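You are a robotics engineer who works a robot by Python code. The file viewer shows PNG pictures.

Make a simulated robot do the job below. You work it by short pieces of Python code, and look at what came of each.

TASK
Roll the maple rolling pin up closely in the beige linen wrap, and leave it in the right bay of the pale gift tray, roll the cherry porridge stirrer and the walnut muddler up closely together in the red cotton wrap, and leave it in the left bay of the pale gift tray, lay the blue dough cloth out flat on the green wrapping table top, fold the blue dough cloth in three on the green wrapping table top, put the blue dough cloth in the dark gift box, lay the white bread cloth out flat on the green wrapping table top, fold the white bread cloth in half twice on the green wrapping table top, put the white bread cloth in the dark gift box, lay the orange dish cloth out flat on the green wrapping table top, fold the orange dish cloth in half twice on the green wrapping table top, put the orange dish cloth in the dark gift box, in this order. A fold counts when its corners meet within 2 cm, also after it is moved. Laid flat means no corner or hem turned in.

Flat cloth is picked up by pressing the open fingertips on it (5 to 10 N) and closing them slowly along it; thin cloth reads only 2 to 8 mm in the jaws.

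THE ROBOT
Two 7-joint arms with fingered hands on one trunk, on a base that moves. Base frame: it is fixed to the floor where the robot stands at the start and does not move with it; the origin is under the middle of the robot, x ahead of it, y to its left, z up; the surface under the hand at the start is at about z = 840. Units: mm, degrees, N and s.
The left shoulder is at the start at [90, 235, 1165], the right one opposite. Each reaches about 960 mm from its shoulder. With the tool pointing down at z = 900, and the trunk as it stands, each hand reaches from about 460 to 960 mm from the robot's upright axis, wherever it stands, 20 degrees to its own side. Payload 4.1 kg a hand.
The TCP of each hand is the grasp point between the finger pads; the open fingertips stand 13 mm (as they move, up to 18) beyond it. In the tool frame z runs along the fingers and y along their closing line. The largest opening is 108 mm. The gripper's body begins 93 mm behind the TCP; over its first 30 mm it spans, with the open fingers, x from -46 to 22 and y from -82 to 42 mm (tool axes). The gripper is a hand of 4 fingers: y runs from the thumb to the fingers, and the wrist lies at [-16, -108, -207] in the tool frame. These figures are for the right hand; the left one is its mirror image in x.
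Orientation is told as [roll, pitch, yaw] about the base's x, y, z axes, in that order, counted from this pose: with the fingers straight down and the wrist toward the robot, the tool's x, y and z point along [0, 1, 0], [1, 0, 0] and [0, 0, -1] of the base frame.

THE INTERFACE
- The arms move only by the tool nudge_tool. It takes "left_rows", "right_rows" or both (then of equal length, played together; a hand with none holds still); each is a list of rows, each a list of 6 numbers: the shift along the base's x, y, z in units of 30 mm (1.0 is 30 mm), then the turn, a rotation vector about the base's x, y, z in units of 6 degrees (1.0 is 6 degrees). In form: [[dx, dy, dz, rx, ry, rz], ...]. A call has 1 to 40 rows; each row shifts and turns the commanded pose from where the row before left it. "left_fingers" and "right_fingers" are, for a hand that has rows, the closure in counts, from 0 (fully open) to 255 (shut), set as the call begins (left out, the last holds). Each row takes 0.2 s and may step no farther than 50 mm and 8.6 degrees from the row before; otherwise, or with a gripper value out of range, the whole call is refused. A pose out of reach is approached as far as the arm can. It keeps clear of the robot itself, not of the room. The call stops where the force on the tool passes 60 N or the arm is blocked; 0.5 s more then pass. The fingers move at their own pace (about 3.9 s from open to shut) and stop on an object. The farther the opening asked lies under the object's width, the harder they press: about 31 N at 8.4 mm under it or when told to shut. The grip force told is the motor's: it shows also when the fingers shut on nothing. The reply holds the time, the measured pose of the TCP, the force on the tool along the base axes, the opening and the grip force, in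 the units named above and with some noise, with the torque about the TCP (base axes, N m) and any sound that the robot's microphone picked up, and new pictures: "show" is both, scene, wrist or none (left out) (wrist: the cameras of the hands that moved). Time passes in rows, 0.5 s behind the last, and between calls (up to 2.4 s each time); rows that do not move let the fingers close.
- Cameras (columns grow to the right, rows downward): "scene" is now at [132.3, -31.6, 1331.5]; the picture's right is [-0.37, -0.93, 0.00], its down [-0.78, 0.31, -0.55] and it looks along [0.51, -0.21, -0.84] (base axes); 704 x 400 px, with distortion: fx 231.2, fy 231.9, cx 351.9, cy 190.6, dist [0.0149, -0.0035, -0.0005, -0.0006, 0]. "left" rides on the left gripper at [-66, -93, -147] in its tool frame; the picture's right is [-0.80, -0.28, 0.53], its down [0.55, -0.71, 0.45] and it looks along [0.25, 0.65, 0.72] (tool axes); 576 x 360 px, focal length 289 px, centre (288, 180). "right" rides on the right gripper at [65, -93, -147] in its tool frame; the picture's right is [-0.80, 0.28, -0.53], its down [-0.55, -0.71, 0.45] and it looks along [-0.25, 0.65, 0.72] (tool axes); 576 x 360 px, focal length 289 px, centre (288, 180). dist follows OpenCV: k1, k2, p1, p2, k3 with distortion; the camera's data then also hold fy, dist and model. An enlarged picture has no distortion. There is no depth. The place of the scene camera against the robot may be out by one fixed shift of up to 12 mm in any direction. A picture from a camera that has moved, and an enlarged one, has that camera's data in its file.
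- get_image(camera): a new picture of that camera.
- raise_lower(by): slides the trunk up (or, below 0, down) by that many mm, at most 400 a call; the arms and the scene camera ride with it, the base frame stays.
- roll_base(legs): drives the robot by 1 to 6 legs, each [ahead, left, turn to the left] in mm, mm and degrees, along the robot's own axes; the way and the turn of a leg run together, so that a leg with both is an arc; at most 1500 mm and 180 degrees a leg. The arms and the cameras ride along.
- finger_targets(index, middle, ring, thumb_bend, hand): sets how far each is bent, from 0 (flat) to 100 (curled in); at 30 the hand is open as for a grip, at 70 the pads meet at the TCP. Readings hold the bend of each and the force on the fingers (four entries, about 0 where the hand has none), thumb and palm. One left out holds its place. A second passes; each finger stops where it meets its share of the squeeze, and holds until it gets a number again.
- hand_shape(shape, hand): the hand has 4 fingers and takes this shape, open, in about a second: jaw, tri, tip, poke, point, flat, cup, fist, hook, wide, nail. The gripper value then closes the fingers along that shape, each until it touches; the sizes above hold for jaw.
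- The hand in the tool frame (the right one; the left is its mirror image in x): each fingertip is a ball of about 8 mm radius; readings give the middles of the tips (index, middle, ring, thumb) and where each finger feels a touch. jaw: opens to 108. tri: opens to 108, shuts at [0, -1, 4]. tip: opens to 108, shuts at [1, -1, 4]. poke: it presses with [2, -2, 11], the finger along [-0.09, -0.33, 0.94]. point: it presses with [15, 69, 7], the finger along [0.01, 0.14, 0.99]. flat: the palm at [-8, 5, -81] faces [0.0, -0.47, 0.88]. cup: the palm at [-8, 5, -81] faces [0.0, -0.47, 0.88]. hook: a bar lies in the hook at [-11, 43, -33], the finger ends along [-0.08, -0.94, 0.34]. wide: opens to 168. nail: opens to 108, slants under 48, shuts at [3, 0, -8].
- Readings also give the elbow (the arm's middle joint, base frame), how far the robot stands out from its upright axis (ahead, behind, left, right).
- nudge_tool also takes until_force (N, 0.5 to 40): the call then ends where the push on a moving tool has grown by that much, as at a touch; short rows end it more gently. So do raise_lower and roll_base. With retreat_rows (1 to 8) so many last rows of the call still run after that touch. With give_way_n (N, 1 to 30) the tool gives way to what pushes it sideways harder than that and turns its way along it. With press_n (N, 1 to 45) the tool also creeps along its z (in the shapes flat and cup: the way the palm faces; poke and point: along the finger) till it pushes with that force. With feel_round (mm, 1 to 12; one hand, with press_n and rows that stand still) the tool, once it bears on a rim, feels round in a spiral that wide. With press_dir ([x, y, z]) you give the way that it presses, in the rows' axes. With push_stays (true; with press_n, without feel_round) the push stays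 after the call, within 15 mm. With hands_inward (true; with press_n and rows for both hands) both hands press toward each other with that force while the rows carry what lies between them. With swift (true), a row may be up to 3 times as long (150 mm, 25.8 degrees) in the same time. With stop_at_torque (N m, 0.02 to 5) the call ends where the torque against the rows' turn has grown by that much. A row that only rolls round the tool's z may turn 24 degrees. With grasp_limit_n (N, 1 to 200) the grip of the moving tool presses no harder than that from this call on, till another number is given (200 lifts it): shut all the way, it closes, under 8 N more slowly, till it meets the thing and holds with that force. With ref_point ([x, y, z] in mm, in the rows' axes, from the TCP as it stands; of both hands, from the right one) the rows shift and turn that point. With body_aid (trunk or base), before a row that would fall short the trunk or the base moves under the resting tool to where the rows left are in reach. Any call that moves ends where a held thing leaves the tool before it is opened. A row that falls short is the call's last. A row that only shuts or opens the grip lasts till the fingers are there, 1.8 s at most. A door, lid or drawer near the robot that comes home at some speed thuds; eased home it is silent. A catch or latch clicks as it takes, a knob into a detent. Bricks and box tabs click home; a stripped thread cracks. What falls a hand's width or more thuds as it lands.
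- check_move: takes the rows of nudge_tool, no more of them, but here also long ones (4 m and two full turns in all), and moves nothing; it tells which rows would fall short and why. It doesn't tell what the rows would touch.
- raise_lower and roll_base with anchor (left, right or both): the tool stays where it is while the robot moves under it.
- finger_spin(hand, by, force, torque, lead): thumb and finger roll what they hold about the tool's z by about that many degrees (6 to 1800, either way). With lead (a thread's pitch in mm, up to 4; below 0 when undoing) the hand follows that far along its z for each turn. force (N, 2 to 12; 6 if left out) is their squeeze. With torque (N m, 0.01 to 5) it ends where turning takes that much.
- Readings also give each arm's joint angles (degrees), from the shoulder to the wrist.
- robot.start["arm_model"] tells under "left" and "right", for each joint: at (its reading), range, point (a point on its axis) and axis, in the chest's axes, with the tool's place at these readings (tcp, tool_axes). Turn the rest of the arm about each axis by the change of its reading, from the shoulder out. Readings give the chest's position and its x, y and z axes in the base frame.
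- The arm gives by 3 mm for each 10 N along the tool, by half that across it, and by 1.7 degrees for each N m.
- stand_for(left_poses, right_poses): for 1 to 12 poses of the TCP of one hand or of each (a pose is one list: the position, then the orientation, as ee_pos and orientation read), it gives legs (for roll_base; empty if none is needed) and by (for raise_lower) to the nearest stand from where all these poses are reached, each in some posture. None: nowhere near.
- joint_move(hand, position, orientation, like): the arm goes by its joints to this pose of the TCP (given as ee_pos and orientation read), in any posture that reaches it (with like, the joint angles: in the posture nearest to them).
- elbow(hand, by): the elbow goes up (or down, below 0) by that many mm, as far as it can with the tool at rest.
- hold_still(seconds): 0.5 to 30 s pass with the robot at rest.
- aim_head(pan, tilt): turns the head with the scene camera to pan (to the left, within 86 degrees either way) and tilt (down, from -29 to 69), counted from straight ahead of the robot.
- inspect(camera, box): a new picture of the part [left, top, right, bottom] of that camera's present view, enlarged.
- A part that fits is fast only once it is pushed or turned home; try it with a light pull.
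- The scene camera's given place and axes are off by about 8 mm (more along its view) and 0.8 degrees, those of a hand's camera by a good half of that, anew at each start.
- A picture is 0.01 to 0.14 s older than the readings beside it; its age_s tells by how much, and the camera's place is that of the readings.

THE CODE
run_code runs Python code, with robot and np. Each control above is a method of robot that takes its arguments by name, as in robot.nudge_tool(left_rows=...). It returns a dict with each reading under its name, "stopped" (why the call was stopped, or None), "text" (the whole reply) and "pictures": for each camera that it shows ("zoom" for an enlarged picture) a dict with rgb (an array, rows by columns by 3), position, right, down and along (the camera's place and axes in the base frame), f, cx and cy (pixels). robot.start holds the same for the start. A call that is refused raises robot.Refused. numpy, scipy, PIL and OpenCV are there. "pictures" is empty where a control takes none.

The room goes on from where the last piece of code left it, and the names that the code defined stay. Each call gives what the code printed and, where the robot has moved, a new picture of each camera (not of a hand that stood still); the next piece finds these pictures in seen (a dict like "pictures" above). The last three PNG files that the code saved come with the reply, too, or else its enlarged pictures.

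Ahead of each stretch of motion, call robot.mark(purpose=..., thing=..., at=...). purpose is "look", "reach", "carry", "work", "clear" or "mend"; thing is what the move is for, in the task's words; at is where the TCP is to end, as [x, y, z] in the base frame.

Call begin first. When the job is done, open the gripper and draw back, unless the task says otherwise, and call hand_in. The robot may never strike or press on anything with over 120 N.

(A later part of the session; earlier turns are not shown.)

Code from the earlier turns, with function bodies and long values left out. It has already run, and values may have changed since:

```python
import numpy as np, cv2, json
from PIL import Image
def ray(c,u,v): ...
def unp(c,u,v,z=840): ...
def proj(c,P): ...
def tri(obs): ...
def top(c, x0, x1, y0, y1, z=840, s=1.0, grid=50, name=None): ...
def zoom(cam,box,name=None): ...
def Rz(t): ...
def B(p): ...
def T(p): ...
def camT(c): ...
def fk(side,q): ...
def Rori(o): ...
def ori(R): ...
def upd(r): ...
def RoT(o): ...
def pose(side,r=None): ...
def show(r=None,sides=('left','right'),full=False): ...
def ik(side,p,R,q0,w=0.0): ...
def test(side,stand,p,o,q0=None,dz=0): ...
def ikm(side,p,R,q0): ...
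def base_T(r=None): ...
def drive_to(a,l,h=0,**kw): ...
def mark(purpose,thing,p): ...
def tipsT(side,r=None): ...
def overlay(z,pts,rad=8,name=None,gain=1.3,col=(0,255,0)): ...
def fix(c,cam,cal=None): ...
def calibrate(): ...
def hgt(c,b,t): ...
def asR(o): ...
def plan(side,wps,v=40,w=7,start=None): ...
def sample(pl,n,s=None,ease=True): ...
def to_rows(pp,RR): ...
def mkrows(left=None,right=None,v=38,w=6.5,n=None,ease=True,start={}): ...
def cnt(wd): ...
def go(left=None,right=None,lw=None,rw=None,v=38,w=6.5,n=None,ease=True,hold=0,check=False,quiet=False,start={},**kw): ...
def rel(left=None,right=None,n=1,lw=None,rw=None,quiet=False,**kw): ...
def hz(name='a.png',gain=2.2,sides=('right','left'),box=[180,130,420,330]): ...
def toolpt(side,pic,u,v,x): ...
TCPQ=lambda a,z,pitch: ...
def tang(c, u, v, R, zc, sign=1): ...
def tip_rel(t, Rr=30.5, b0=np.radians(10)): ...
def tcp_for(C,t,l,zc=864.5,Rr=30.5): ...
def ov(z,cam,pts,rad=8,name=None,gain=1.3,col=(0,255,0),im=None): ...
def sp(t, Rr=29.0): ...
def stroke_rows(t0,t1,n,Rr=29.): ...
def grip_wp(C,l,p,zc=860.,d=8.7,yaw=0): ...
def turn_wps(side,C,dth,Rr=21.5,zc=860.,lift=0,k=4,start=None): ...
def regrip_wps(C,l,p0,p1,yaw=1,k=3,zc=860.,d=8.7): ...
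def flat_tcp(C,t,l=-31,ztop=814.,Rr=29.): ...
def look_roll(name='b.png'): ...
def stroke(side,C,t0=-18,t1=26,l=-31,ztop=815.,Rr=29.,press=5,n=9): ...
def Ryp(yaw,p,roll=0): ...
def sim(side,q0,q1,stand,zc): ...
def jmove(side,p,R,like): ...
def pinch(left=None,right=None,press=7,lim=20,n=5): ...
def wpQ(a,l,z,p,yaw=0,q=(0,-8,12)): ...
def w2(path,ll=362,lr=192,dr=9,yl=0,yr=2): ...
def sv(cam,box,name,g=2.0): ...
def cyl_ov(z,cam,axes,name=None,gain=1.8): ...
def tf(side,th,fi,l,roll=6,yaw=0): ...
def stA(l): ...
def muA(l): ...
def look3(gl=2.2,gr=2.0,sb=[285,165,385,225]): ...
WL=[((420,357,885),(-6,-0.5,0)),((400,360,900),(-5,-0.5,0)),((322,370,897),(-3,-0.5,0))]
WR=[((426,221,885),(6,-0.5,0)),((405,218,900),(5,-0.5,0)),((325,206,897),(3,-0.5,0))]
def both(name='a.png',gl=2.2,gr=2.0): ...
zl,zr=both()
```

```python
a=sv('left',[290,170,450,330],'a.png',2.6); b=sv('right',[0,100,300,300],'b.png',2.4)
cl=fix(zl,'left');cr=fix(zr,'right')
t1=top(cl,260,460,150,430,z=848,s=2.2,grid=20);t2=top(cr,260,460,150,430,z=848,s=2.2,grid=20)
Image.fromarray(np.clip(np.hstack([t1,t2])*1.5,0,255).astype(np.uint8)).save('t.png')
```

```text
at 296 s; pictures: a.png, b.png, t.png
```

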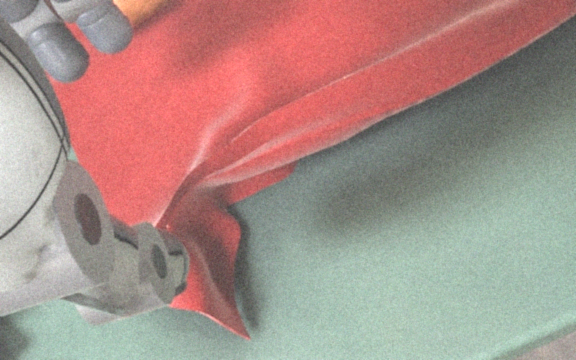

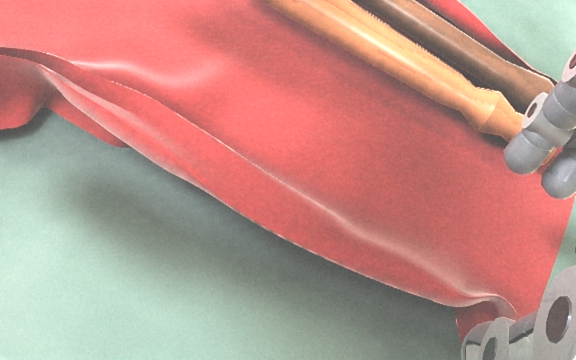

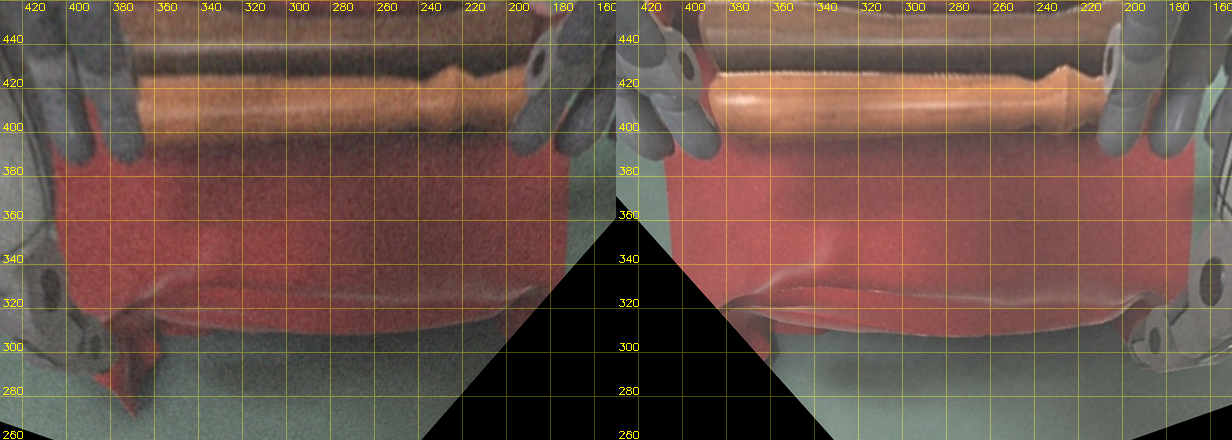

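```python
mark('reach','red cotton wrap',(328,192,854))
r=go(left=[((319,377,875),(0,-0.5,0)),((319,377,855),(0,-0.5,0))],right=[((328,192,875),(0,-0.5,0)),((328,192,855),(0,-0.5,0))],lw=32,rw=32,n=8,until_force=8)
mark('work','red cotton wrap',(328,192,853))
r=pinch(left=True,right=True,press=8,lim=25,n=6)
zl,zr=both()
```

```text
left pos [319.3 376.4 856. ] ori [-0.2 -0.4 -0.4] F [-0.5 -0.3  2. ] w 32.2 gf 0.0 ff [0.0, 0.1, 0.0, 0.0, 0.0, 0.0]
right pos [327.9 191.2 855.8] ori [-0.2 -0.8  0.3] F [-1.5 -0.   0.5] w 33.3 gf 0.0 ff [0.0, 0.0, 0.1, 0.1, 0.0, 0.0]
  | left joints allow a turn about the tool's z of: [310.0, -30.0]
  | right joints allow a turn about the tool's z of: [60.0, -90.0]
left pos [319.  376.6 853.3] ori [-0.3 -0.3 -0.4] F [-1.8  1.1  8.2] w 33.0 gf 0.1 ff [0.0, 0.0, 0.0, 0.0, 4.6, 0.0]
right pos [327.7 191.5 853.3] ori [-0.2 -0.6  0.3] F [-0.9 -1.8  9.3] w 32.0 gf 0.2 ff [0.0, 0.0, 0.1, 0.1, 4.0, 0.0]
  | left joints allow a turn about the tool's z of: [310.0, -30.0]
  | right joints allow a turn about the tool's z of: [60.0, -90.0]
left pos [318.7 376.5 854. ] ori [-0.3 -0.4 -0.4] F [-2.8  0.1  8.9] w 0.0 gf 25.0 ff [0.0, 0.0, 0.0, 0.0, 4.2, 0.0]
   q [33.5, 46.6, -66.8, 130.3, 10.8, -87.6, 81.7] elbow [  89.  709. 1024.] tips [[322.8, 366.7, 849.4], [316.8, 388.7, 851.9], [317.9, 404.5, 853.5], [310.8, 375.2, 850.4]]
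right pos [327.5 191.6 853.4] ori [-0.1 -0.9  0.3] F [-1.1  1.2  7.5] w 0.0 gf 24.9 ff [0.0, 0.0, 0.0, 0.1, 1.6, 0.0]
   q [42.2, 32.6, -73.9, 123.0, 10.6, -95.7, 88.2] elbow [ 153. -155. 1008.] tips [[330.7, 201.7, 849.0], [327.7, 180.8, 849.7], [327.0, 165.2, 853.0], [322.1, 192.7, 849.4]]
  | left joints allow a turn about the tool's z of: [310.0, -30.0]
  | right joints allow a turn about the tool's z of: [60.0, -90.0]
at 303 s; pictures: scene, right, left, a.png
```

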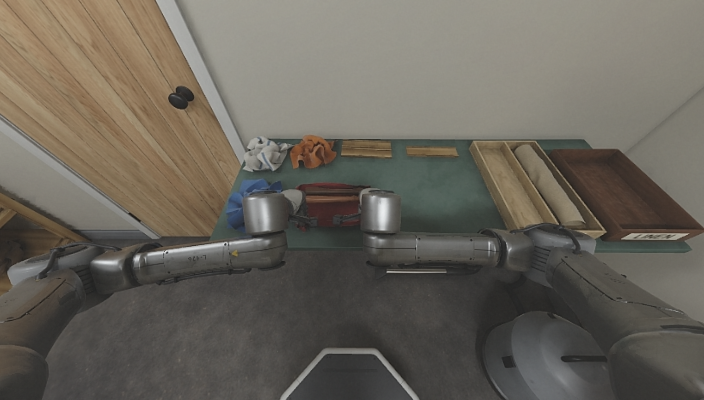

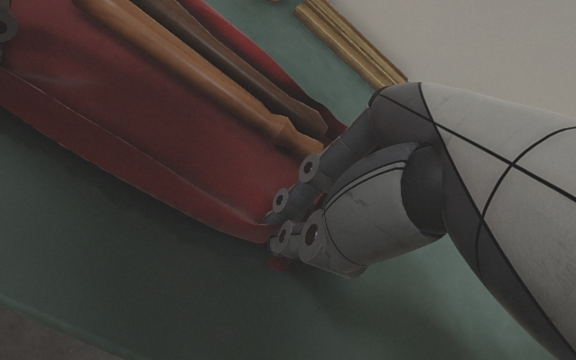

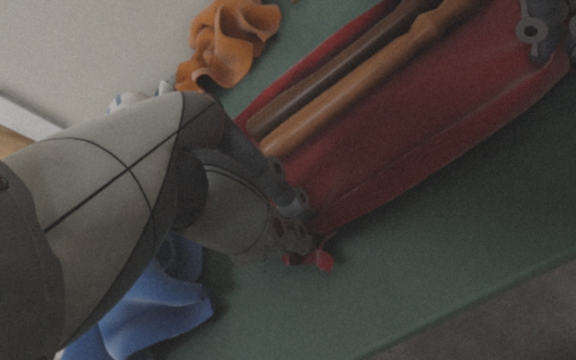

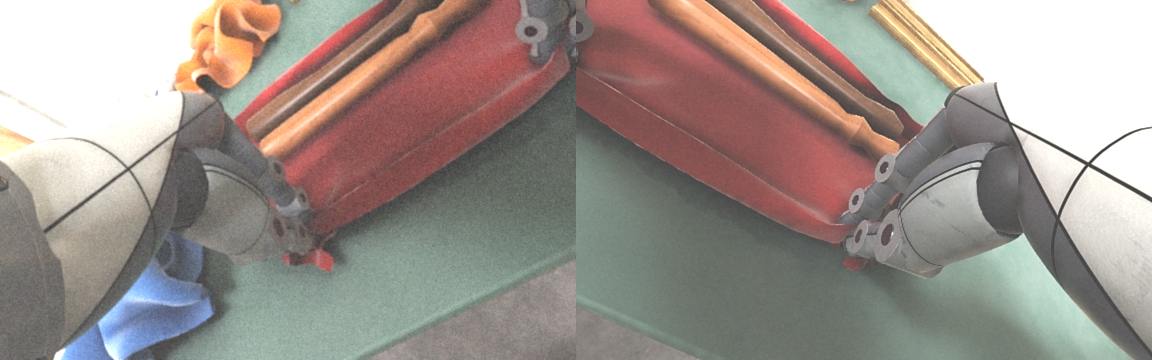

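```python
mark('work','red cotton wrap',(345,190,895))
r=go(left=[((322,378,872),(0,3,0)),((340,379,897),(0,12,0))],right=[((331,190,872),(0,3,0)),((348,189,897),(0,12,0))],n=6)
zl,zr=both()
zs=sv('scene',[275,170,400,245],'c.png',1.7)
```

```text
left pos [340.5 378.9 893.7] ori [ 0.4 12.1  0.2] F [-2.4 -0.7  1.1] w 0.0 gf 24.6 ff [0.0, 0.1, 0.1, 0.1, 0.0, 0.1]
right pos [348.  189.  893.4] ori [-0.1 12.5 -0. ] F [-1.1 -0.3 -1.2] w 0.0 gf 25.4 ff [0.1, 0.0, 0.0, 0.0, 0.1, 0.0]
  | left joints allow a turn about the tool's z of: [250.0, -50.0]
  | right joints allow a turn about the tool's z of: [50.0, -250.0]
at 305 s; pictures: scene, right, left, a.png, c.png
```

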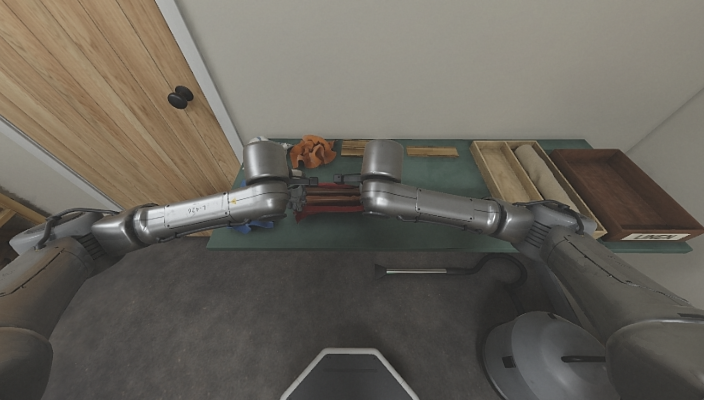

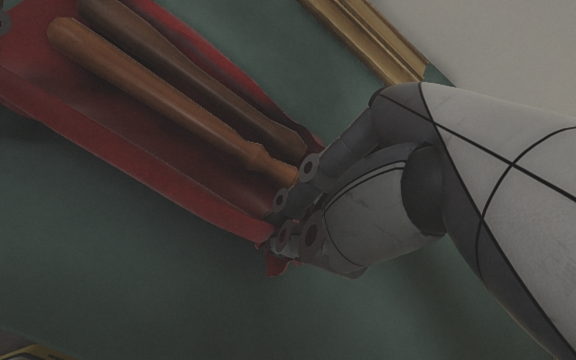

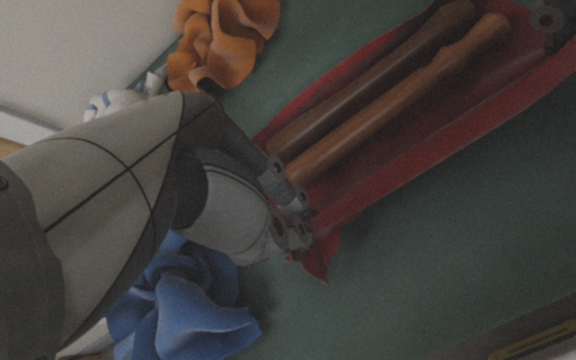

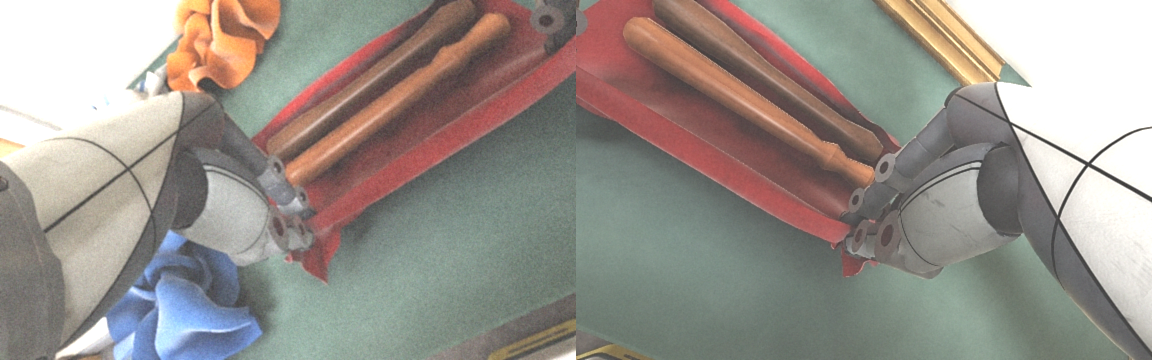

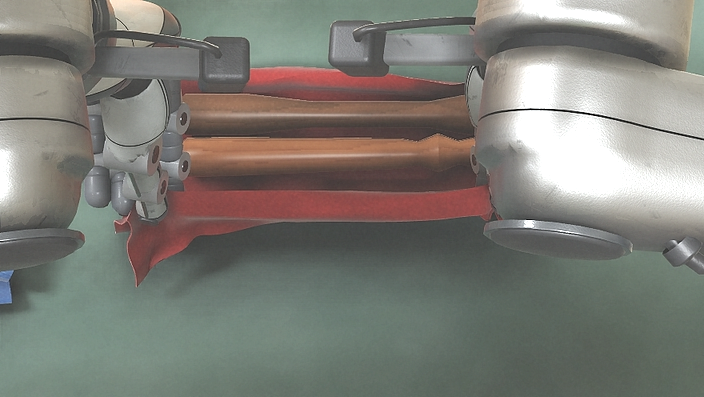

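```python
a=sv('left',[270,150,470,300],'a.png',2.8); b=sv('right',[0,40,300,290],'b.png',2.6)
cl=fix(zl,'left');cr=fix(zr,'right');cs=fix(zs,'scene')
ims=[top(c,300,500,150,430,z=851,s=1.6,grid=20) for c in (cl,cs,cr)]
Image.fromarray(np.clip(np.hstack(ims)*1.4,0,255).astype(np.uint8)).save('t.png')
print(cl['position'],cr['position'],cs['position'])
```

```text
[ 277.79902468  313.28450869 1059.2376169 ] [ 288.95894071  253.81190048 1052.62083607] [ -34.55639856  231.62359201 1429.93881227]
at 305 s; pictures: a.png, b.png, t.png
```

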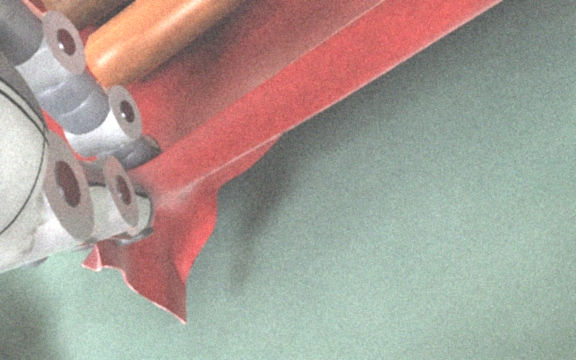

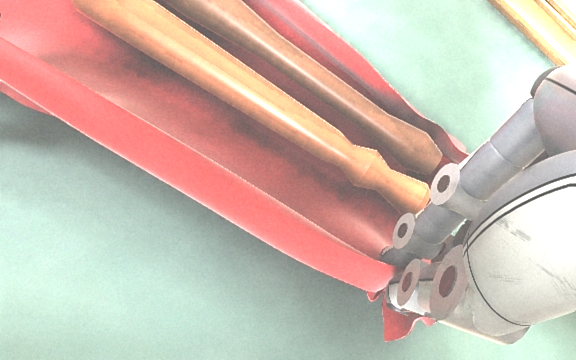

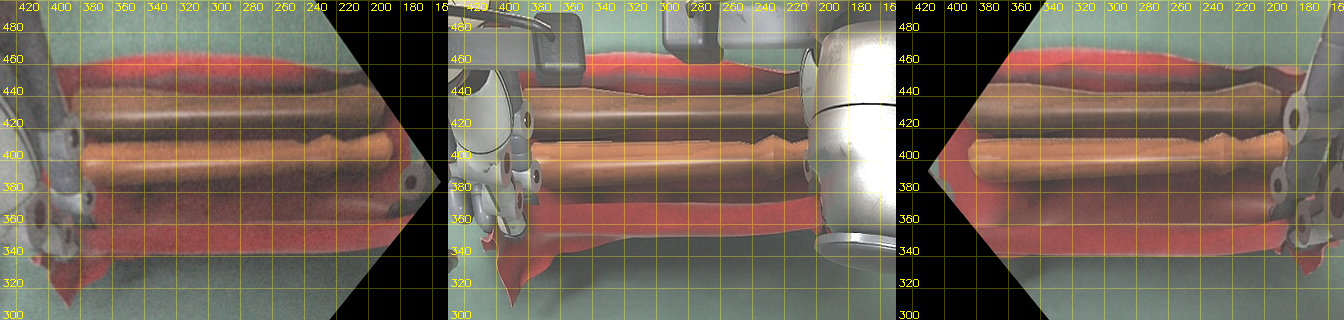

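```python
mark('work','red cotton wrap',(262,189,875))
r=go(left=[((315,379,882),(0,5,0)),((256,379,875),(0,0,0))],right=[((322,189,882),(0,5,0)),((262,189,875),(0,0,0))],n=11)
zl,zr=both()
zs=sv('scene',[275,170,400,245],'c.png',1.7)
def tops(a0,a1,l0=140,l1=440,z=851,s=1.5,name='t.png',g=1.4,pics=None):
    pics=pics or (('left',zl),('scene',zs),('right',zr))
    ims=[top(fix(p,c),a0,a1,l0,l1,z=z,s=s,grid=20) for c,p in pics]
    Image.fromarray(np.clip(np.hstack(ims)*g,0,255).astype(np.uint8)).save(name)
tops(230,480)
```

```text
left pos [255.6 379.5 875.2] ori [ 0.1  0.  -0. ] F [ 0.4 -0.6  1.3] w 0.0 gf 24.6 ff [0.1, 0.0, 0.1, 0.0, 0.0, 0.0]
right pos [262.5 189.1 874.4] ori [ 0.1 -0.3 -0.2] F [ 0.1 -0.5  0.6] w 0.0 gf 24.9 ff [0.0, 0.1, 0.0, 0.1, 0.0, 0.1]
  | left joints allow a turn about the tool's z of: [320.0, -20.0]
  | right joints allow a turn about the tool's z of: [10.0, -100.0]
at 308 s; pictures: scene, right, left, a.png, c.png, t.png
```

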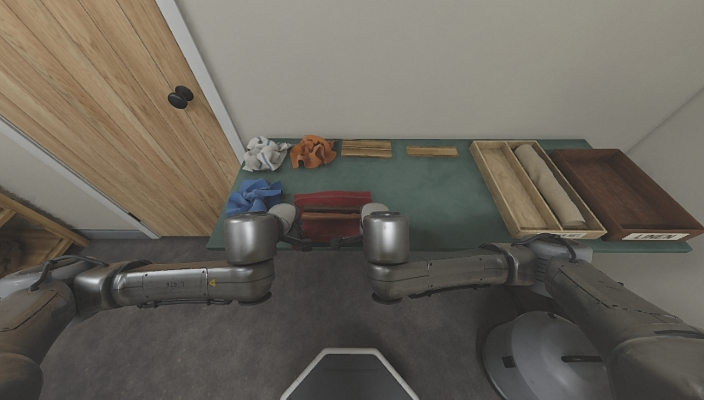

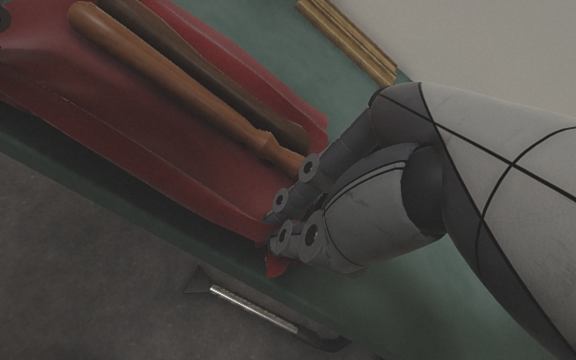

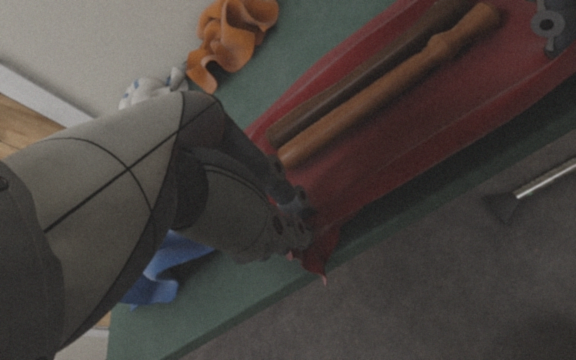

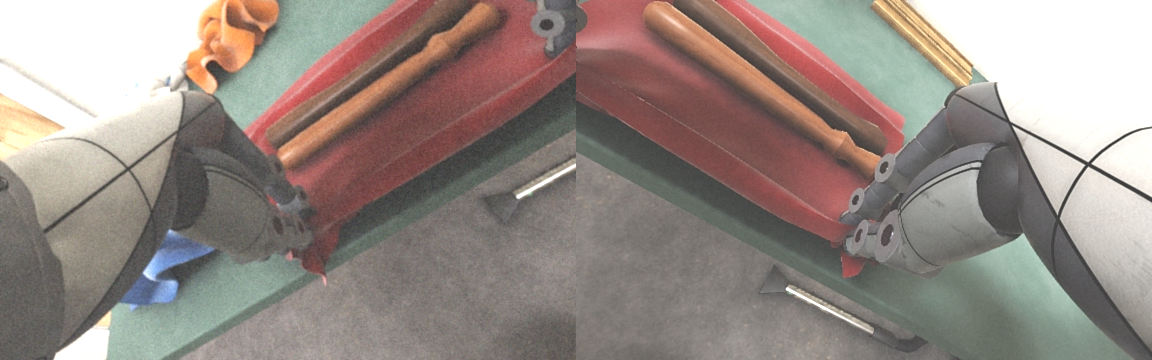

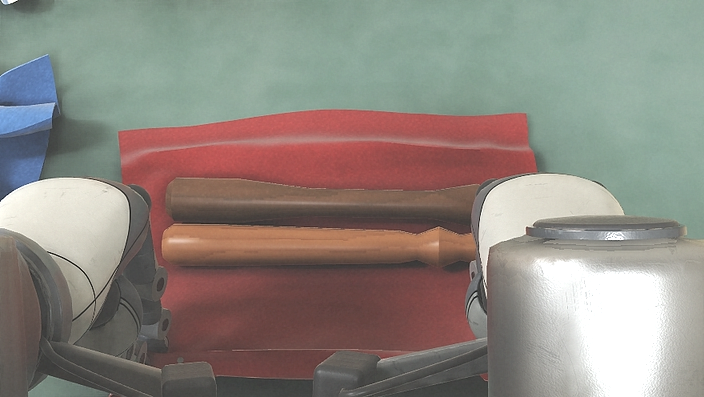

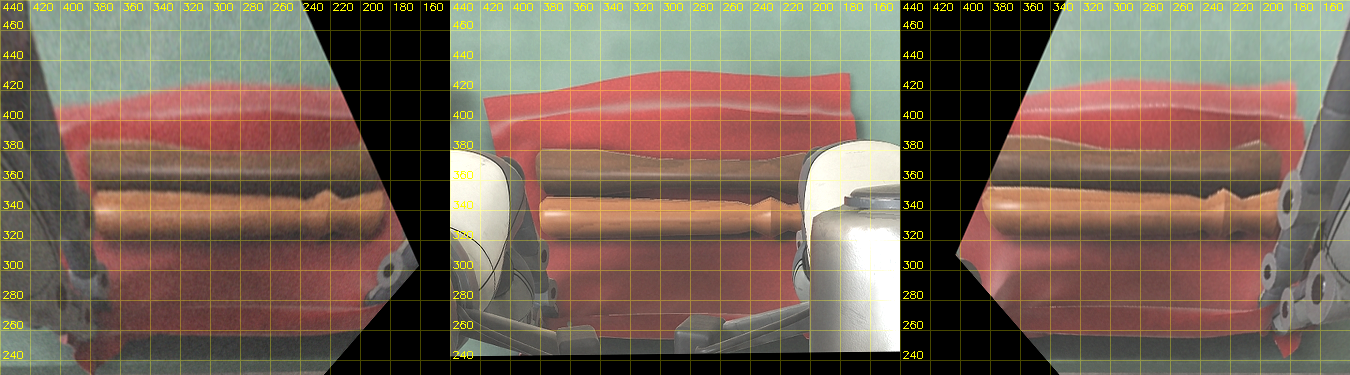

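```python
Q=(0,-2,10)
def arc(l): return [wpQ(285,l,892,8,q=Q),wpQ(325,l,903,20,q=Q),wpQ(368,l,892,32,q=Q),wpQ(398,l,870,40,q=Q)]
WL=arc(380);WR=arc(188)
go(left=WL,right=WR,check=True)
mark('work','red cotton wrap',WR[-1][0])
r=go(left=WL,right=WR,v=18,w=4.5)
show(full=True)
zl,zr=both()
zs=sv('scene',[275,170,400,245],'c.png',1.7)
```

```text
check 8 every row is in reach
left fingertips at the last pose, as now bent (base frame): [[510.0, 207.0, 869.0], [513.0, 230.0, 876.0], [521.0, 243.0, 877.0], [506.0, 217.0, 877.0]]
right fingertips at the last pose, as now bent (base frame): [[449.0, 46.0, 871.0], [440.0, 27.0, 874.0], [436.0, 12.0, 876.0], [440.0, 40.0, 878.0]]
left pos [406.  379.9 876.1] ori [-0.3 40.1 -0.1] F [-0.6 -0.7  0.9] w 0.0 gf 25.2 ff [0.1, 0.0, 0.0, 0.0, 0.0, 0.0]
right pos [405.8 188.2 876.8] ori [-0.  40.1 -0.2] F [0.6 1.3 0.2] w 0.0 gf 25.1 ff [0.1, 0.0, 0.0, 0.1, 0.0, 0.0]
  | left joints allow a turn about the tool's z of: [100.0, -30.0]
  | right joints allow a turn about the tool's z of: [40.0, -100.0]
left pos [406.  379.9 876.1] ori [-0.3 40.1 -0.1] F [-0.6 -0.7  0.9] w 0.0 gf 25.2 ff [0.1, 0.0, 0.0, 0.0, 0.0, 0.0]
   q [53.8, 37.1, -53.9, 94.6, 67.4, -97.5, 59.4] elbow [ 200.  631. 1088.] tips [[408.1, 368.7, 867.1], [402.1, 393.6, 876.1], [405.0, 407.9, 876.4], [401.8, 378.0, 875.2]]
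right pos [405.8 188.2 876.8] ori [-0.  40.1 -0.2] F [0.6 1.3 0.2] w 0.0 gf 25.1 ff [0.1, 0.0, 0.0, 0.1, 0.0, 0.0]
   q [59.6, 27.4, -59.1, 89.6, 67.3, -96.6, 67.2] elbow [ 234.  -95. 1093.] tips [[405.8, 199.7, 870.6], [403.4, 177.4, 873.9], [405.0, 161.5, 875.8], [400.2, 190.4, 877.8]]
  | left joints allow a turn about the tool's z of: [100.0, -30.0]
  | right joints allow a turn about the tool's z of: [40.0, -100.0]
at 312 s; pictures: scene, right, left, a.png, c.png
```

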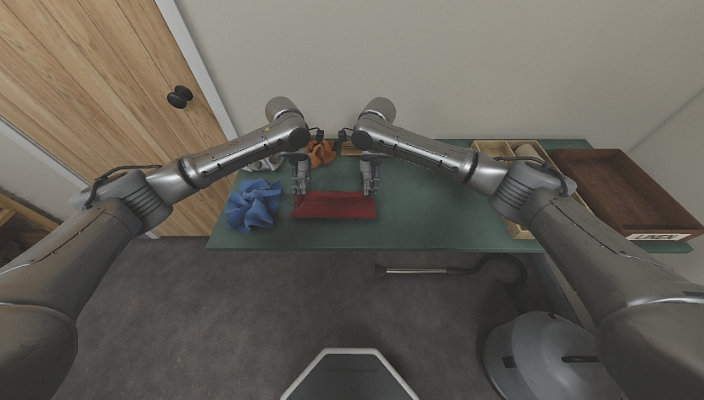

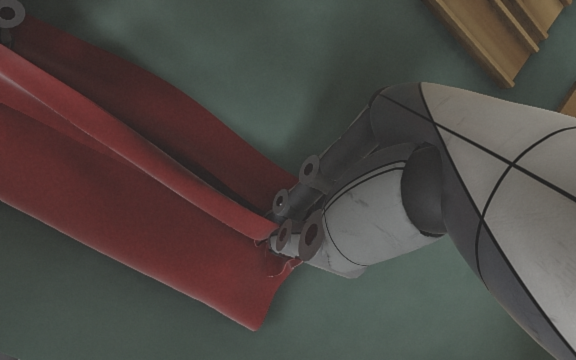

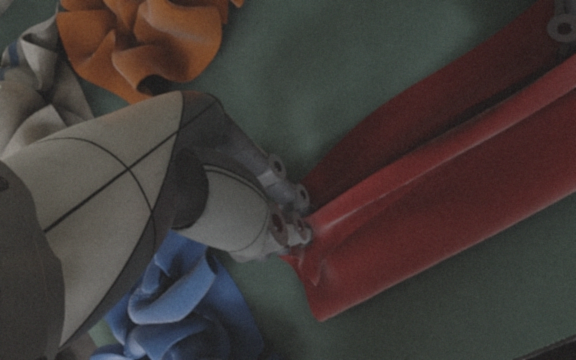

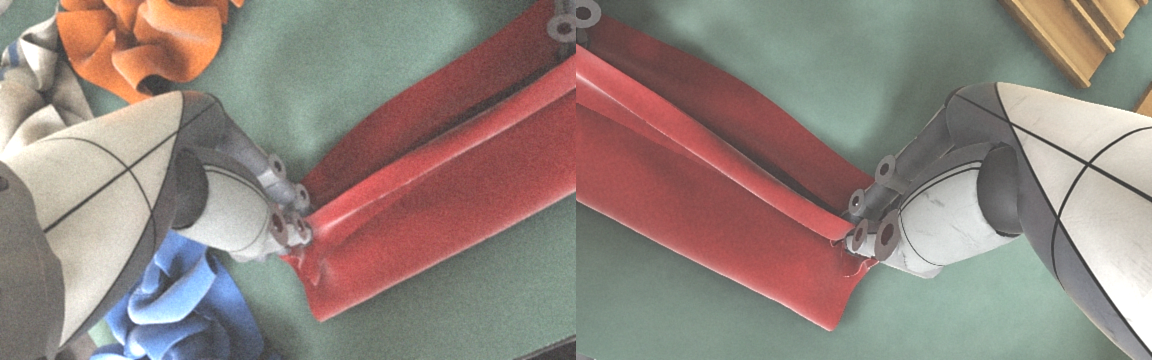

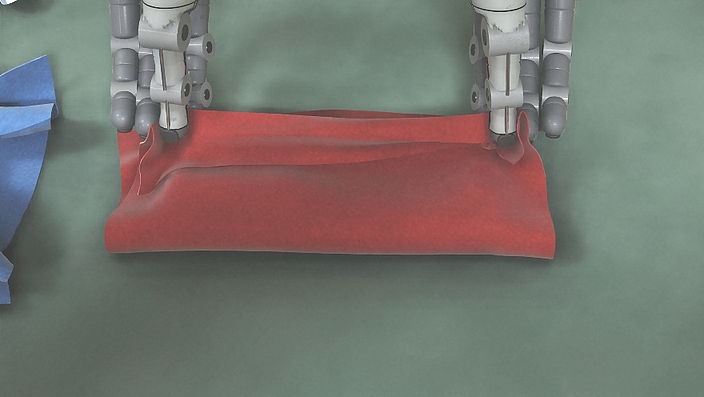

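```python
mark('clear','red cotton wrap',(432,188,895))
r=rel(left=(4,0,2),right=(4,0,2),n=3,lw=24,rw=24,quiet=True)
r=go(left=[((425,378,884),(0,40,0)),((436,374,897),(0,36,0))],right=[((425,190,884),(0,40,0)),((436,196,897),(0,36,0))],n=5)
zl,zr=both()
zs=sv('scene',[275,170,400,245],'c.png',1.7)
tops(280,480)
```

```text
left pos [435.9 374.  896.4] ori [ 0.2 35.9  0.1] F [-1.3 -0.3  1.5] w 24.7 gf 0.2 ff [0.0, 0.1, 0.1, 0.0, 0.0, 0.1]
right pos [436.6 196.3 896.7] ori [-0.3 36.1  0.2] F [-0.5  0.6 -0.5] w 25.2 gf 0.1 ff [0.0, 0.1, 0.1, 0.1, 0.1, 0.0]
  | left joints allow a turn about the tool's z of: [100.0, -30.0]
  | right joints allow a turn about the tool's z of: [30.0, -100.0]
at 314 s; pictures: scene, right, left, a.png, c.png, t.png
```

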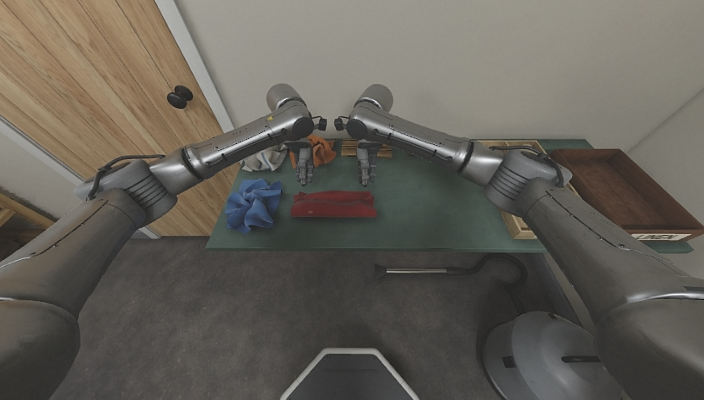

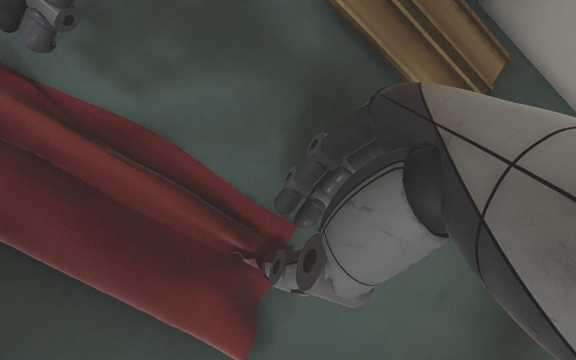

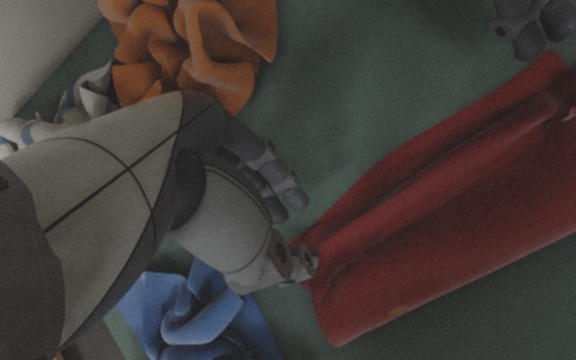

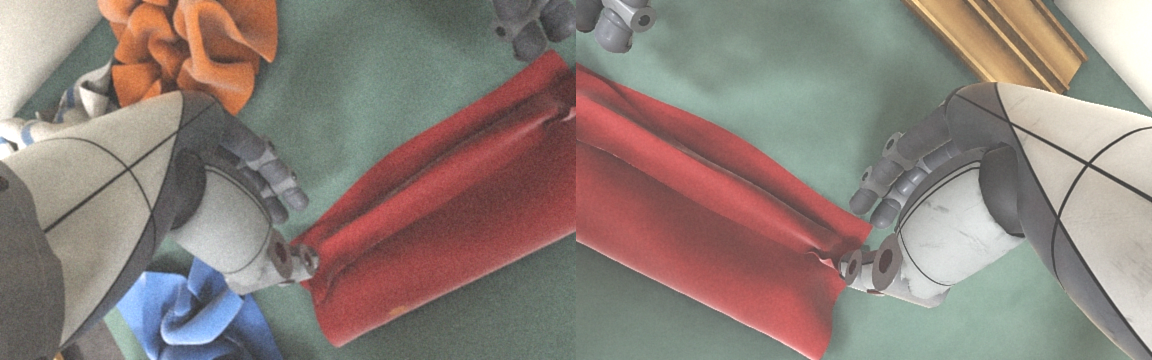

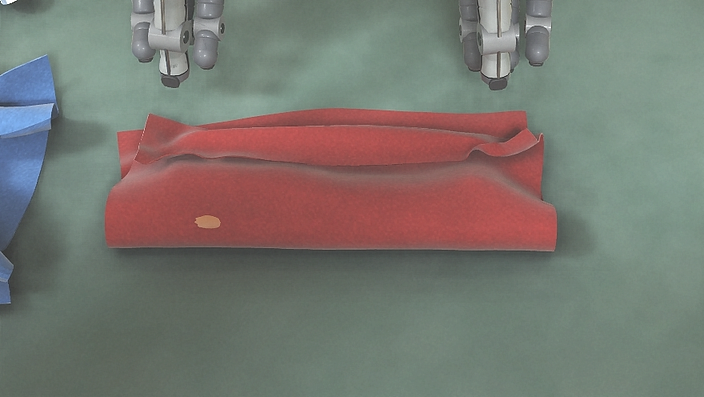

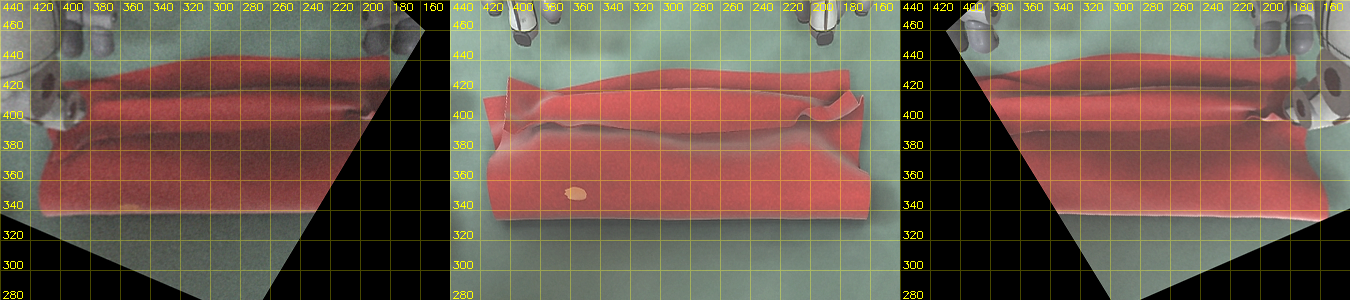

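```python
a=sv('scene',[290,186,330,209],'a.png',1.8); b=sv('scene',[345,186,385,209],'b.png',1.8)
c1=zoom('left',[476,40,576,140]); c2=zoom('right',[170,200,290,300])
print(c1['rgb'].shape,c2['rgb'].shape)
Image.fromarray(np.hstack([np.clip(c1['rgb']*2.8,0,255),np.clip(c2['rgb']*2.5,0,255)]).astype(np.uint8)).save('c.png')
```

```text
(360, 576, 3) (360, 576, 3)
at 314 s; pictures: a.png, b.png, c.png
```

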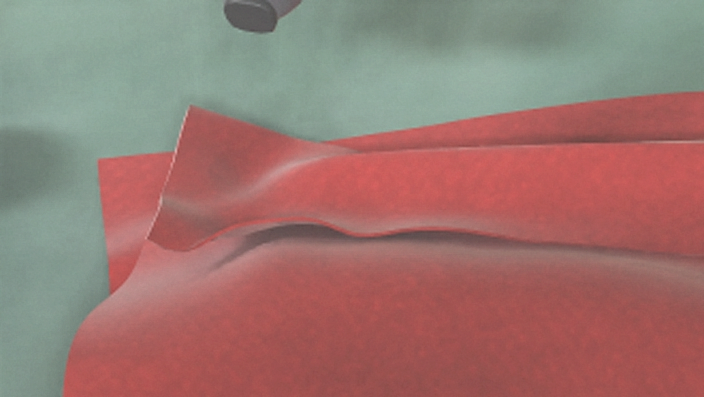

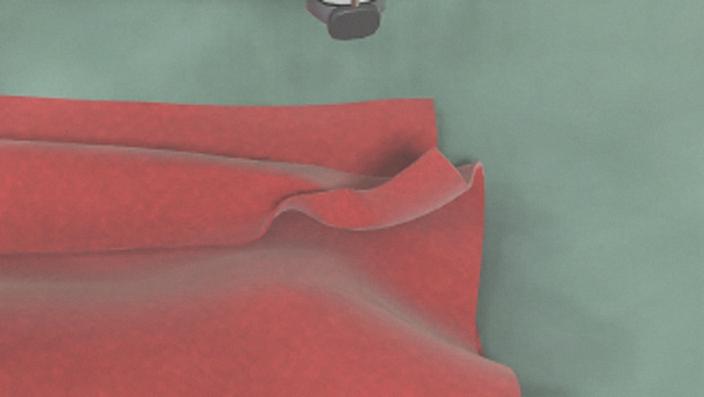

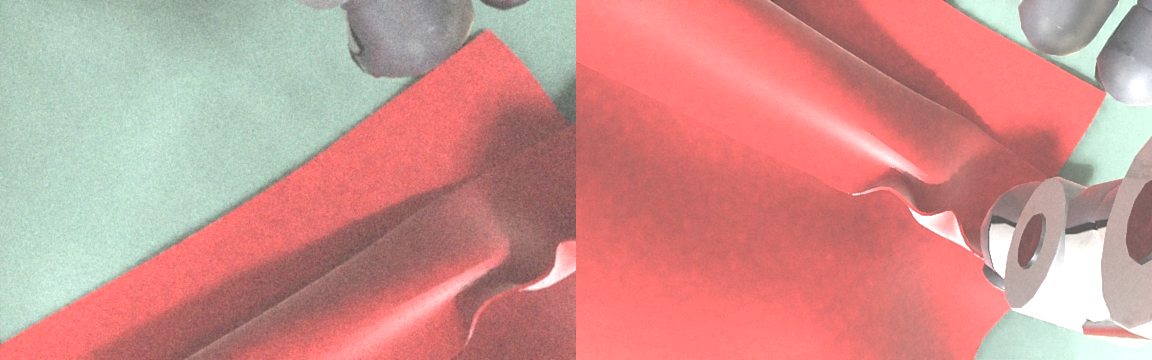

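```python
def thp(side,th,p,w,l,roll=5):
    D=w+16.5; ang=np.radians(p+np.degrees(np.arctan2(1.5,D)))
    fi=(th[0]+D*np.cos(ang),th[1]-D*np.sin(ang))
    return tf(side,th,fi,l,roll)[0]
LL={'left':356,'right':215}
W={s:[thp(s,(400,892),22,24,LL[s]+(8 if s=='left' else -8),3),thp(s,(380,880),10,24,LL[s])] for s in LL}
go(left=W['left'],right=W['right'],check=True)
mark('reach','red cotton wrap',W['right'][-1][0]-[0,0,10])
r=go(left=W['left'],right=W['right'],v=20,w=5,quiet=True)
for s in LL: print(s,tipsT(s).round(1).tolist())
DN=[0,0,-1]
r=rel(left=(0,0,-6),right=(0,0,-6),n=2,quiet=True)
r=rel(left=(0,0,0),right=(0,0,0),n=4,press_n=5,press_dir=DN,quiet=True)
show(full=True)
zl,zr=both()
zs=sv('scene',[275,170,400,245],'c.png',1.7)
```

```text
check 6 every row is in reach
left fingertips at the last pose, as now bent (base frame): [[513.0, 181.0, 874.0], [519.0, 198.0, 872.0], [526.0, 216.0, 874.0], [479.0, 205.0, 881.0]]
right fingertips at the last pose, as now bent (base frame): [[471.0, 66.0, 873.0], [464.0, 48.0, 872.0], [458.0, 31.0, 874.0], [431.0, 70.0, 880.0]]
left [[419.0, 347.3, 873.4], [418.5, 365.6, 872.6], [419.2, 384.7, 874.5], [378.3, 356.9, 880.9]]
right [[419.2, 223.7, 873.6], [418.8, 205.8, 872.3], [419.4, 186.9, 874.0], [379.8, 214.5, 881.0]]
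left pos [400.4 356.7 873.9] ori [-5.1 10.1  0.1] F [ 0.1 -0.5  5.5] w 25.0 gf 0.0 ff [0.0, 0.0, 0.0, 0.1, 0.1, 0.0]
   q [42.7, 42.1, -57.3, 116.6, 34.3, -84.3, 74.3] elbow [ 145.  675. 1047.] tips [[419.3, 347.2, 866.7], [418.8, 365.5, 865.9], [419.6, 384.6, 867.8], [378.7, 356.8, 874.2]]
right pos [400.3 214.6 871.1] ori [ 5.4 10.1  0.1] F [-0.2  0.3  5.8] w 25.5 gf 0.1 ff [0.0, 0.0, 0.0, 0.1, 4.1, 0.0]
   q [51.2, 31.6, -66.2, 110.7, 33.0, -86.7, 84.1] elbow [ 198. -135. 1052.] tips [[419.4, 223.3, 864.2], [419.0, 205.5, 863.0], [419.6, 186.5, 864.7], [380.0, 214.2, 871.7]]
  | left joints allow a turn about the tool's z of: [230.0, -30.0]
  | right joints allow a turn about the tool's z of: [30.0, -230.0]
at 318 s; pictures: scene, right, left, a.png, c.png
```

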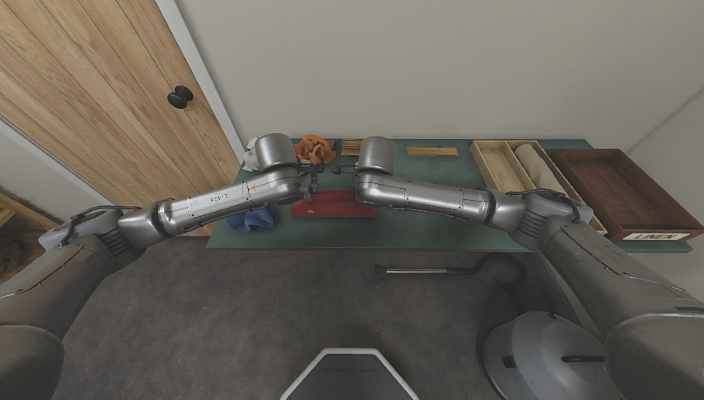

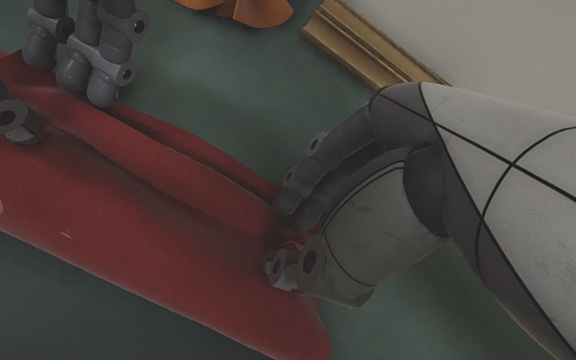

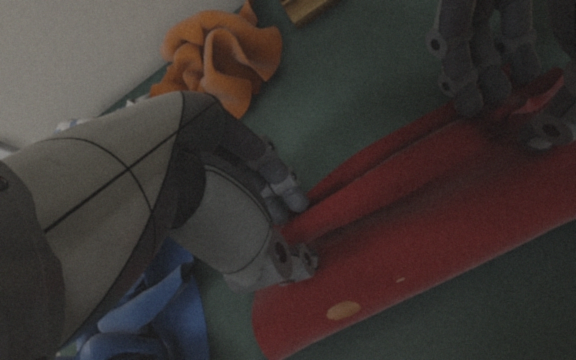

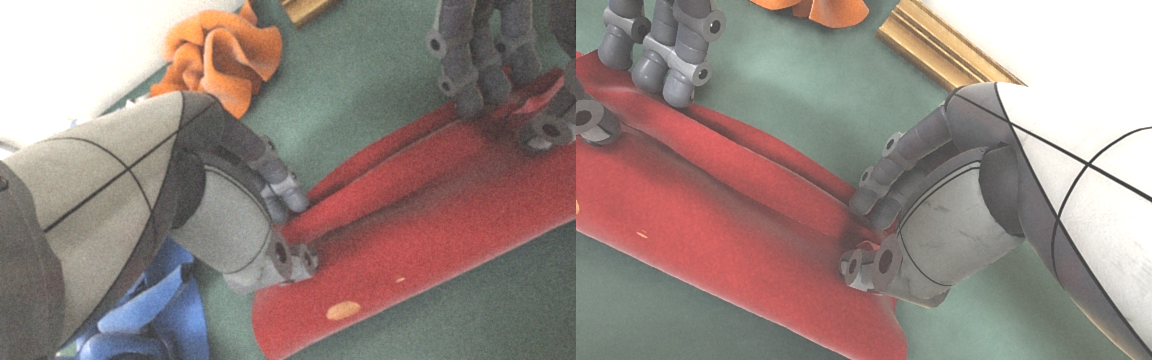

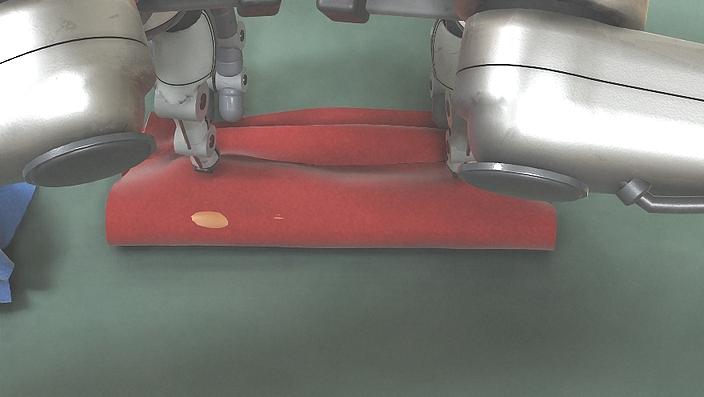

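```python
def rowsT(ds): return [list(map(float,np.r_[B(np.array(d[:3],float))/30,B(np.array(d[3:6] if len(d)>3 else (0,0,0),float))/6])) for d in ds]
def play(left=None,right=None,lw=None,rw=None,**kw):
    a={}
    if left is not None: a['left_rows']=rowsT(left)
    if right is not None: a['right_rows']=rowsT(right)
    if lw is not None: a['left_fingers']=cnt(lw)
    if rw is not None: a['right_fingers']=cnt(rw)
    r=upd(robot.nudge_tool(**a,**kw)); return r
mark('work','red cotton wrap',(362,215,870))
dz=[0.6,0.3,0,0,-0.3,-0.6,-0.8,-0.9,0,0]
da=[-3,-5,-5,-5,-5,-5,-5,-4,0,0]
R_=[(a,0,z) for a,z in zip(da,dz)]
r=play(R_,R_,press_n=5,press_dir=DN)
show(full=True)
zl,zr=both()
zs=sv('scene',[275,170,400,245],'c.png',1.7)
tops(280,480)
```

```text
left pos [362.9 356.6 869.6] ori [-5.1 10.2  0.1] F [0.1 0.5 4. ] w 25.0 gf 0.1 ff [0.0, 0.0, 0.0, 0.0, 2.4, 0.0]
   q [39.5, 43.2, -58.0, 122.7, 31.5, -86.9, 77.1] elbow [ 127.  686. 1036.] tips [[381.8, 347.2, 862.4], [381.3, 365.5, 861.6], [382.1, 384.5, 863.5], [342.8, 357.1, 870.1]]
right pos [363.1 214.8 865.4] ori [ 5.4 10.1  0.2] F [-0.9  0.4  4.2] w 22.6 gf 2.5 ff [0.0, 0.0, 0.1, 0.1, 1.5, 0.0]
   q [48.3, 32.0, -67.4, 116.5, 30.0, -89.9, 87.1] elbow [ 185. -143. 1038.] tips [[378.2, 222.6, 861.0], [379.7, 205.4, 858.2], [376.4, 188.4, 860.3], [347.6, 215.2, 865.7]]
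  | left joints allow a turn about the tool's z of: [240.0, -30.0]
  | right joints allow a turn about the tool's z of: [40.0, -250.0]
at 322 s; pictures: scene, right, left, a.png, c.png, t.png
```

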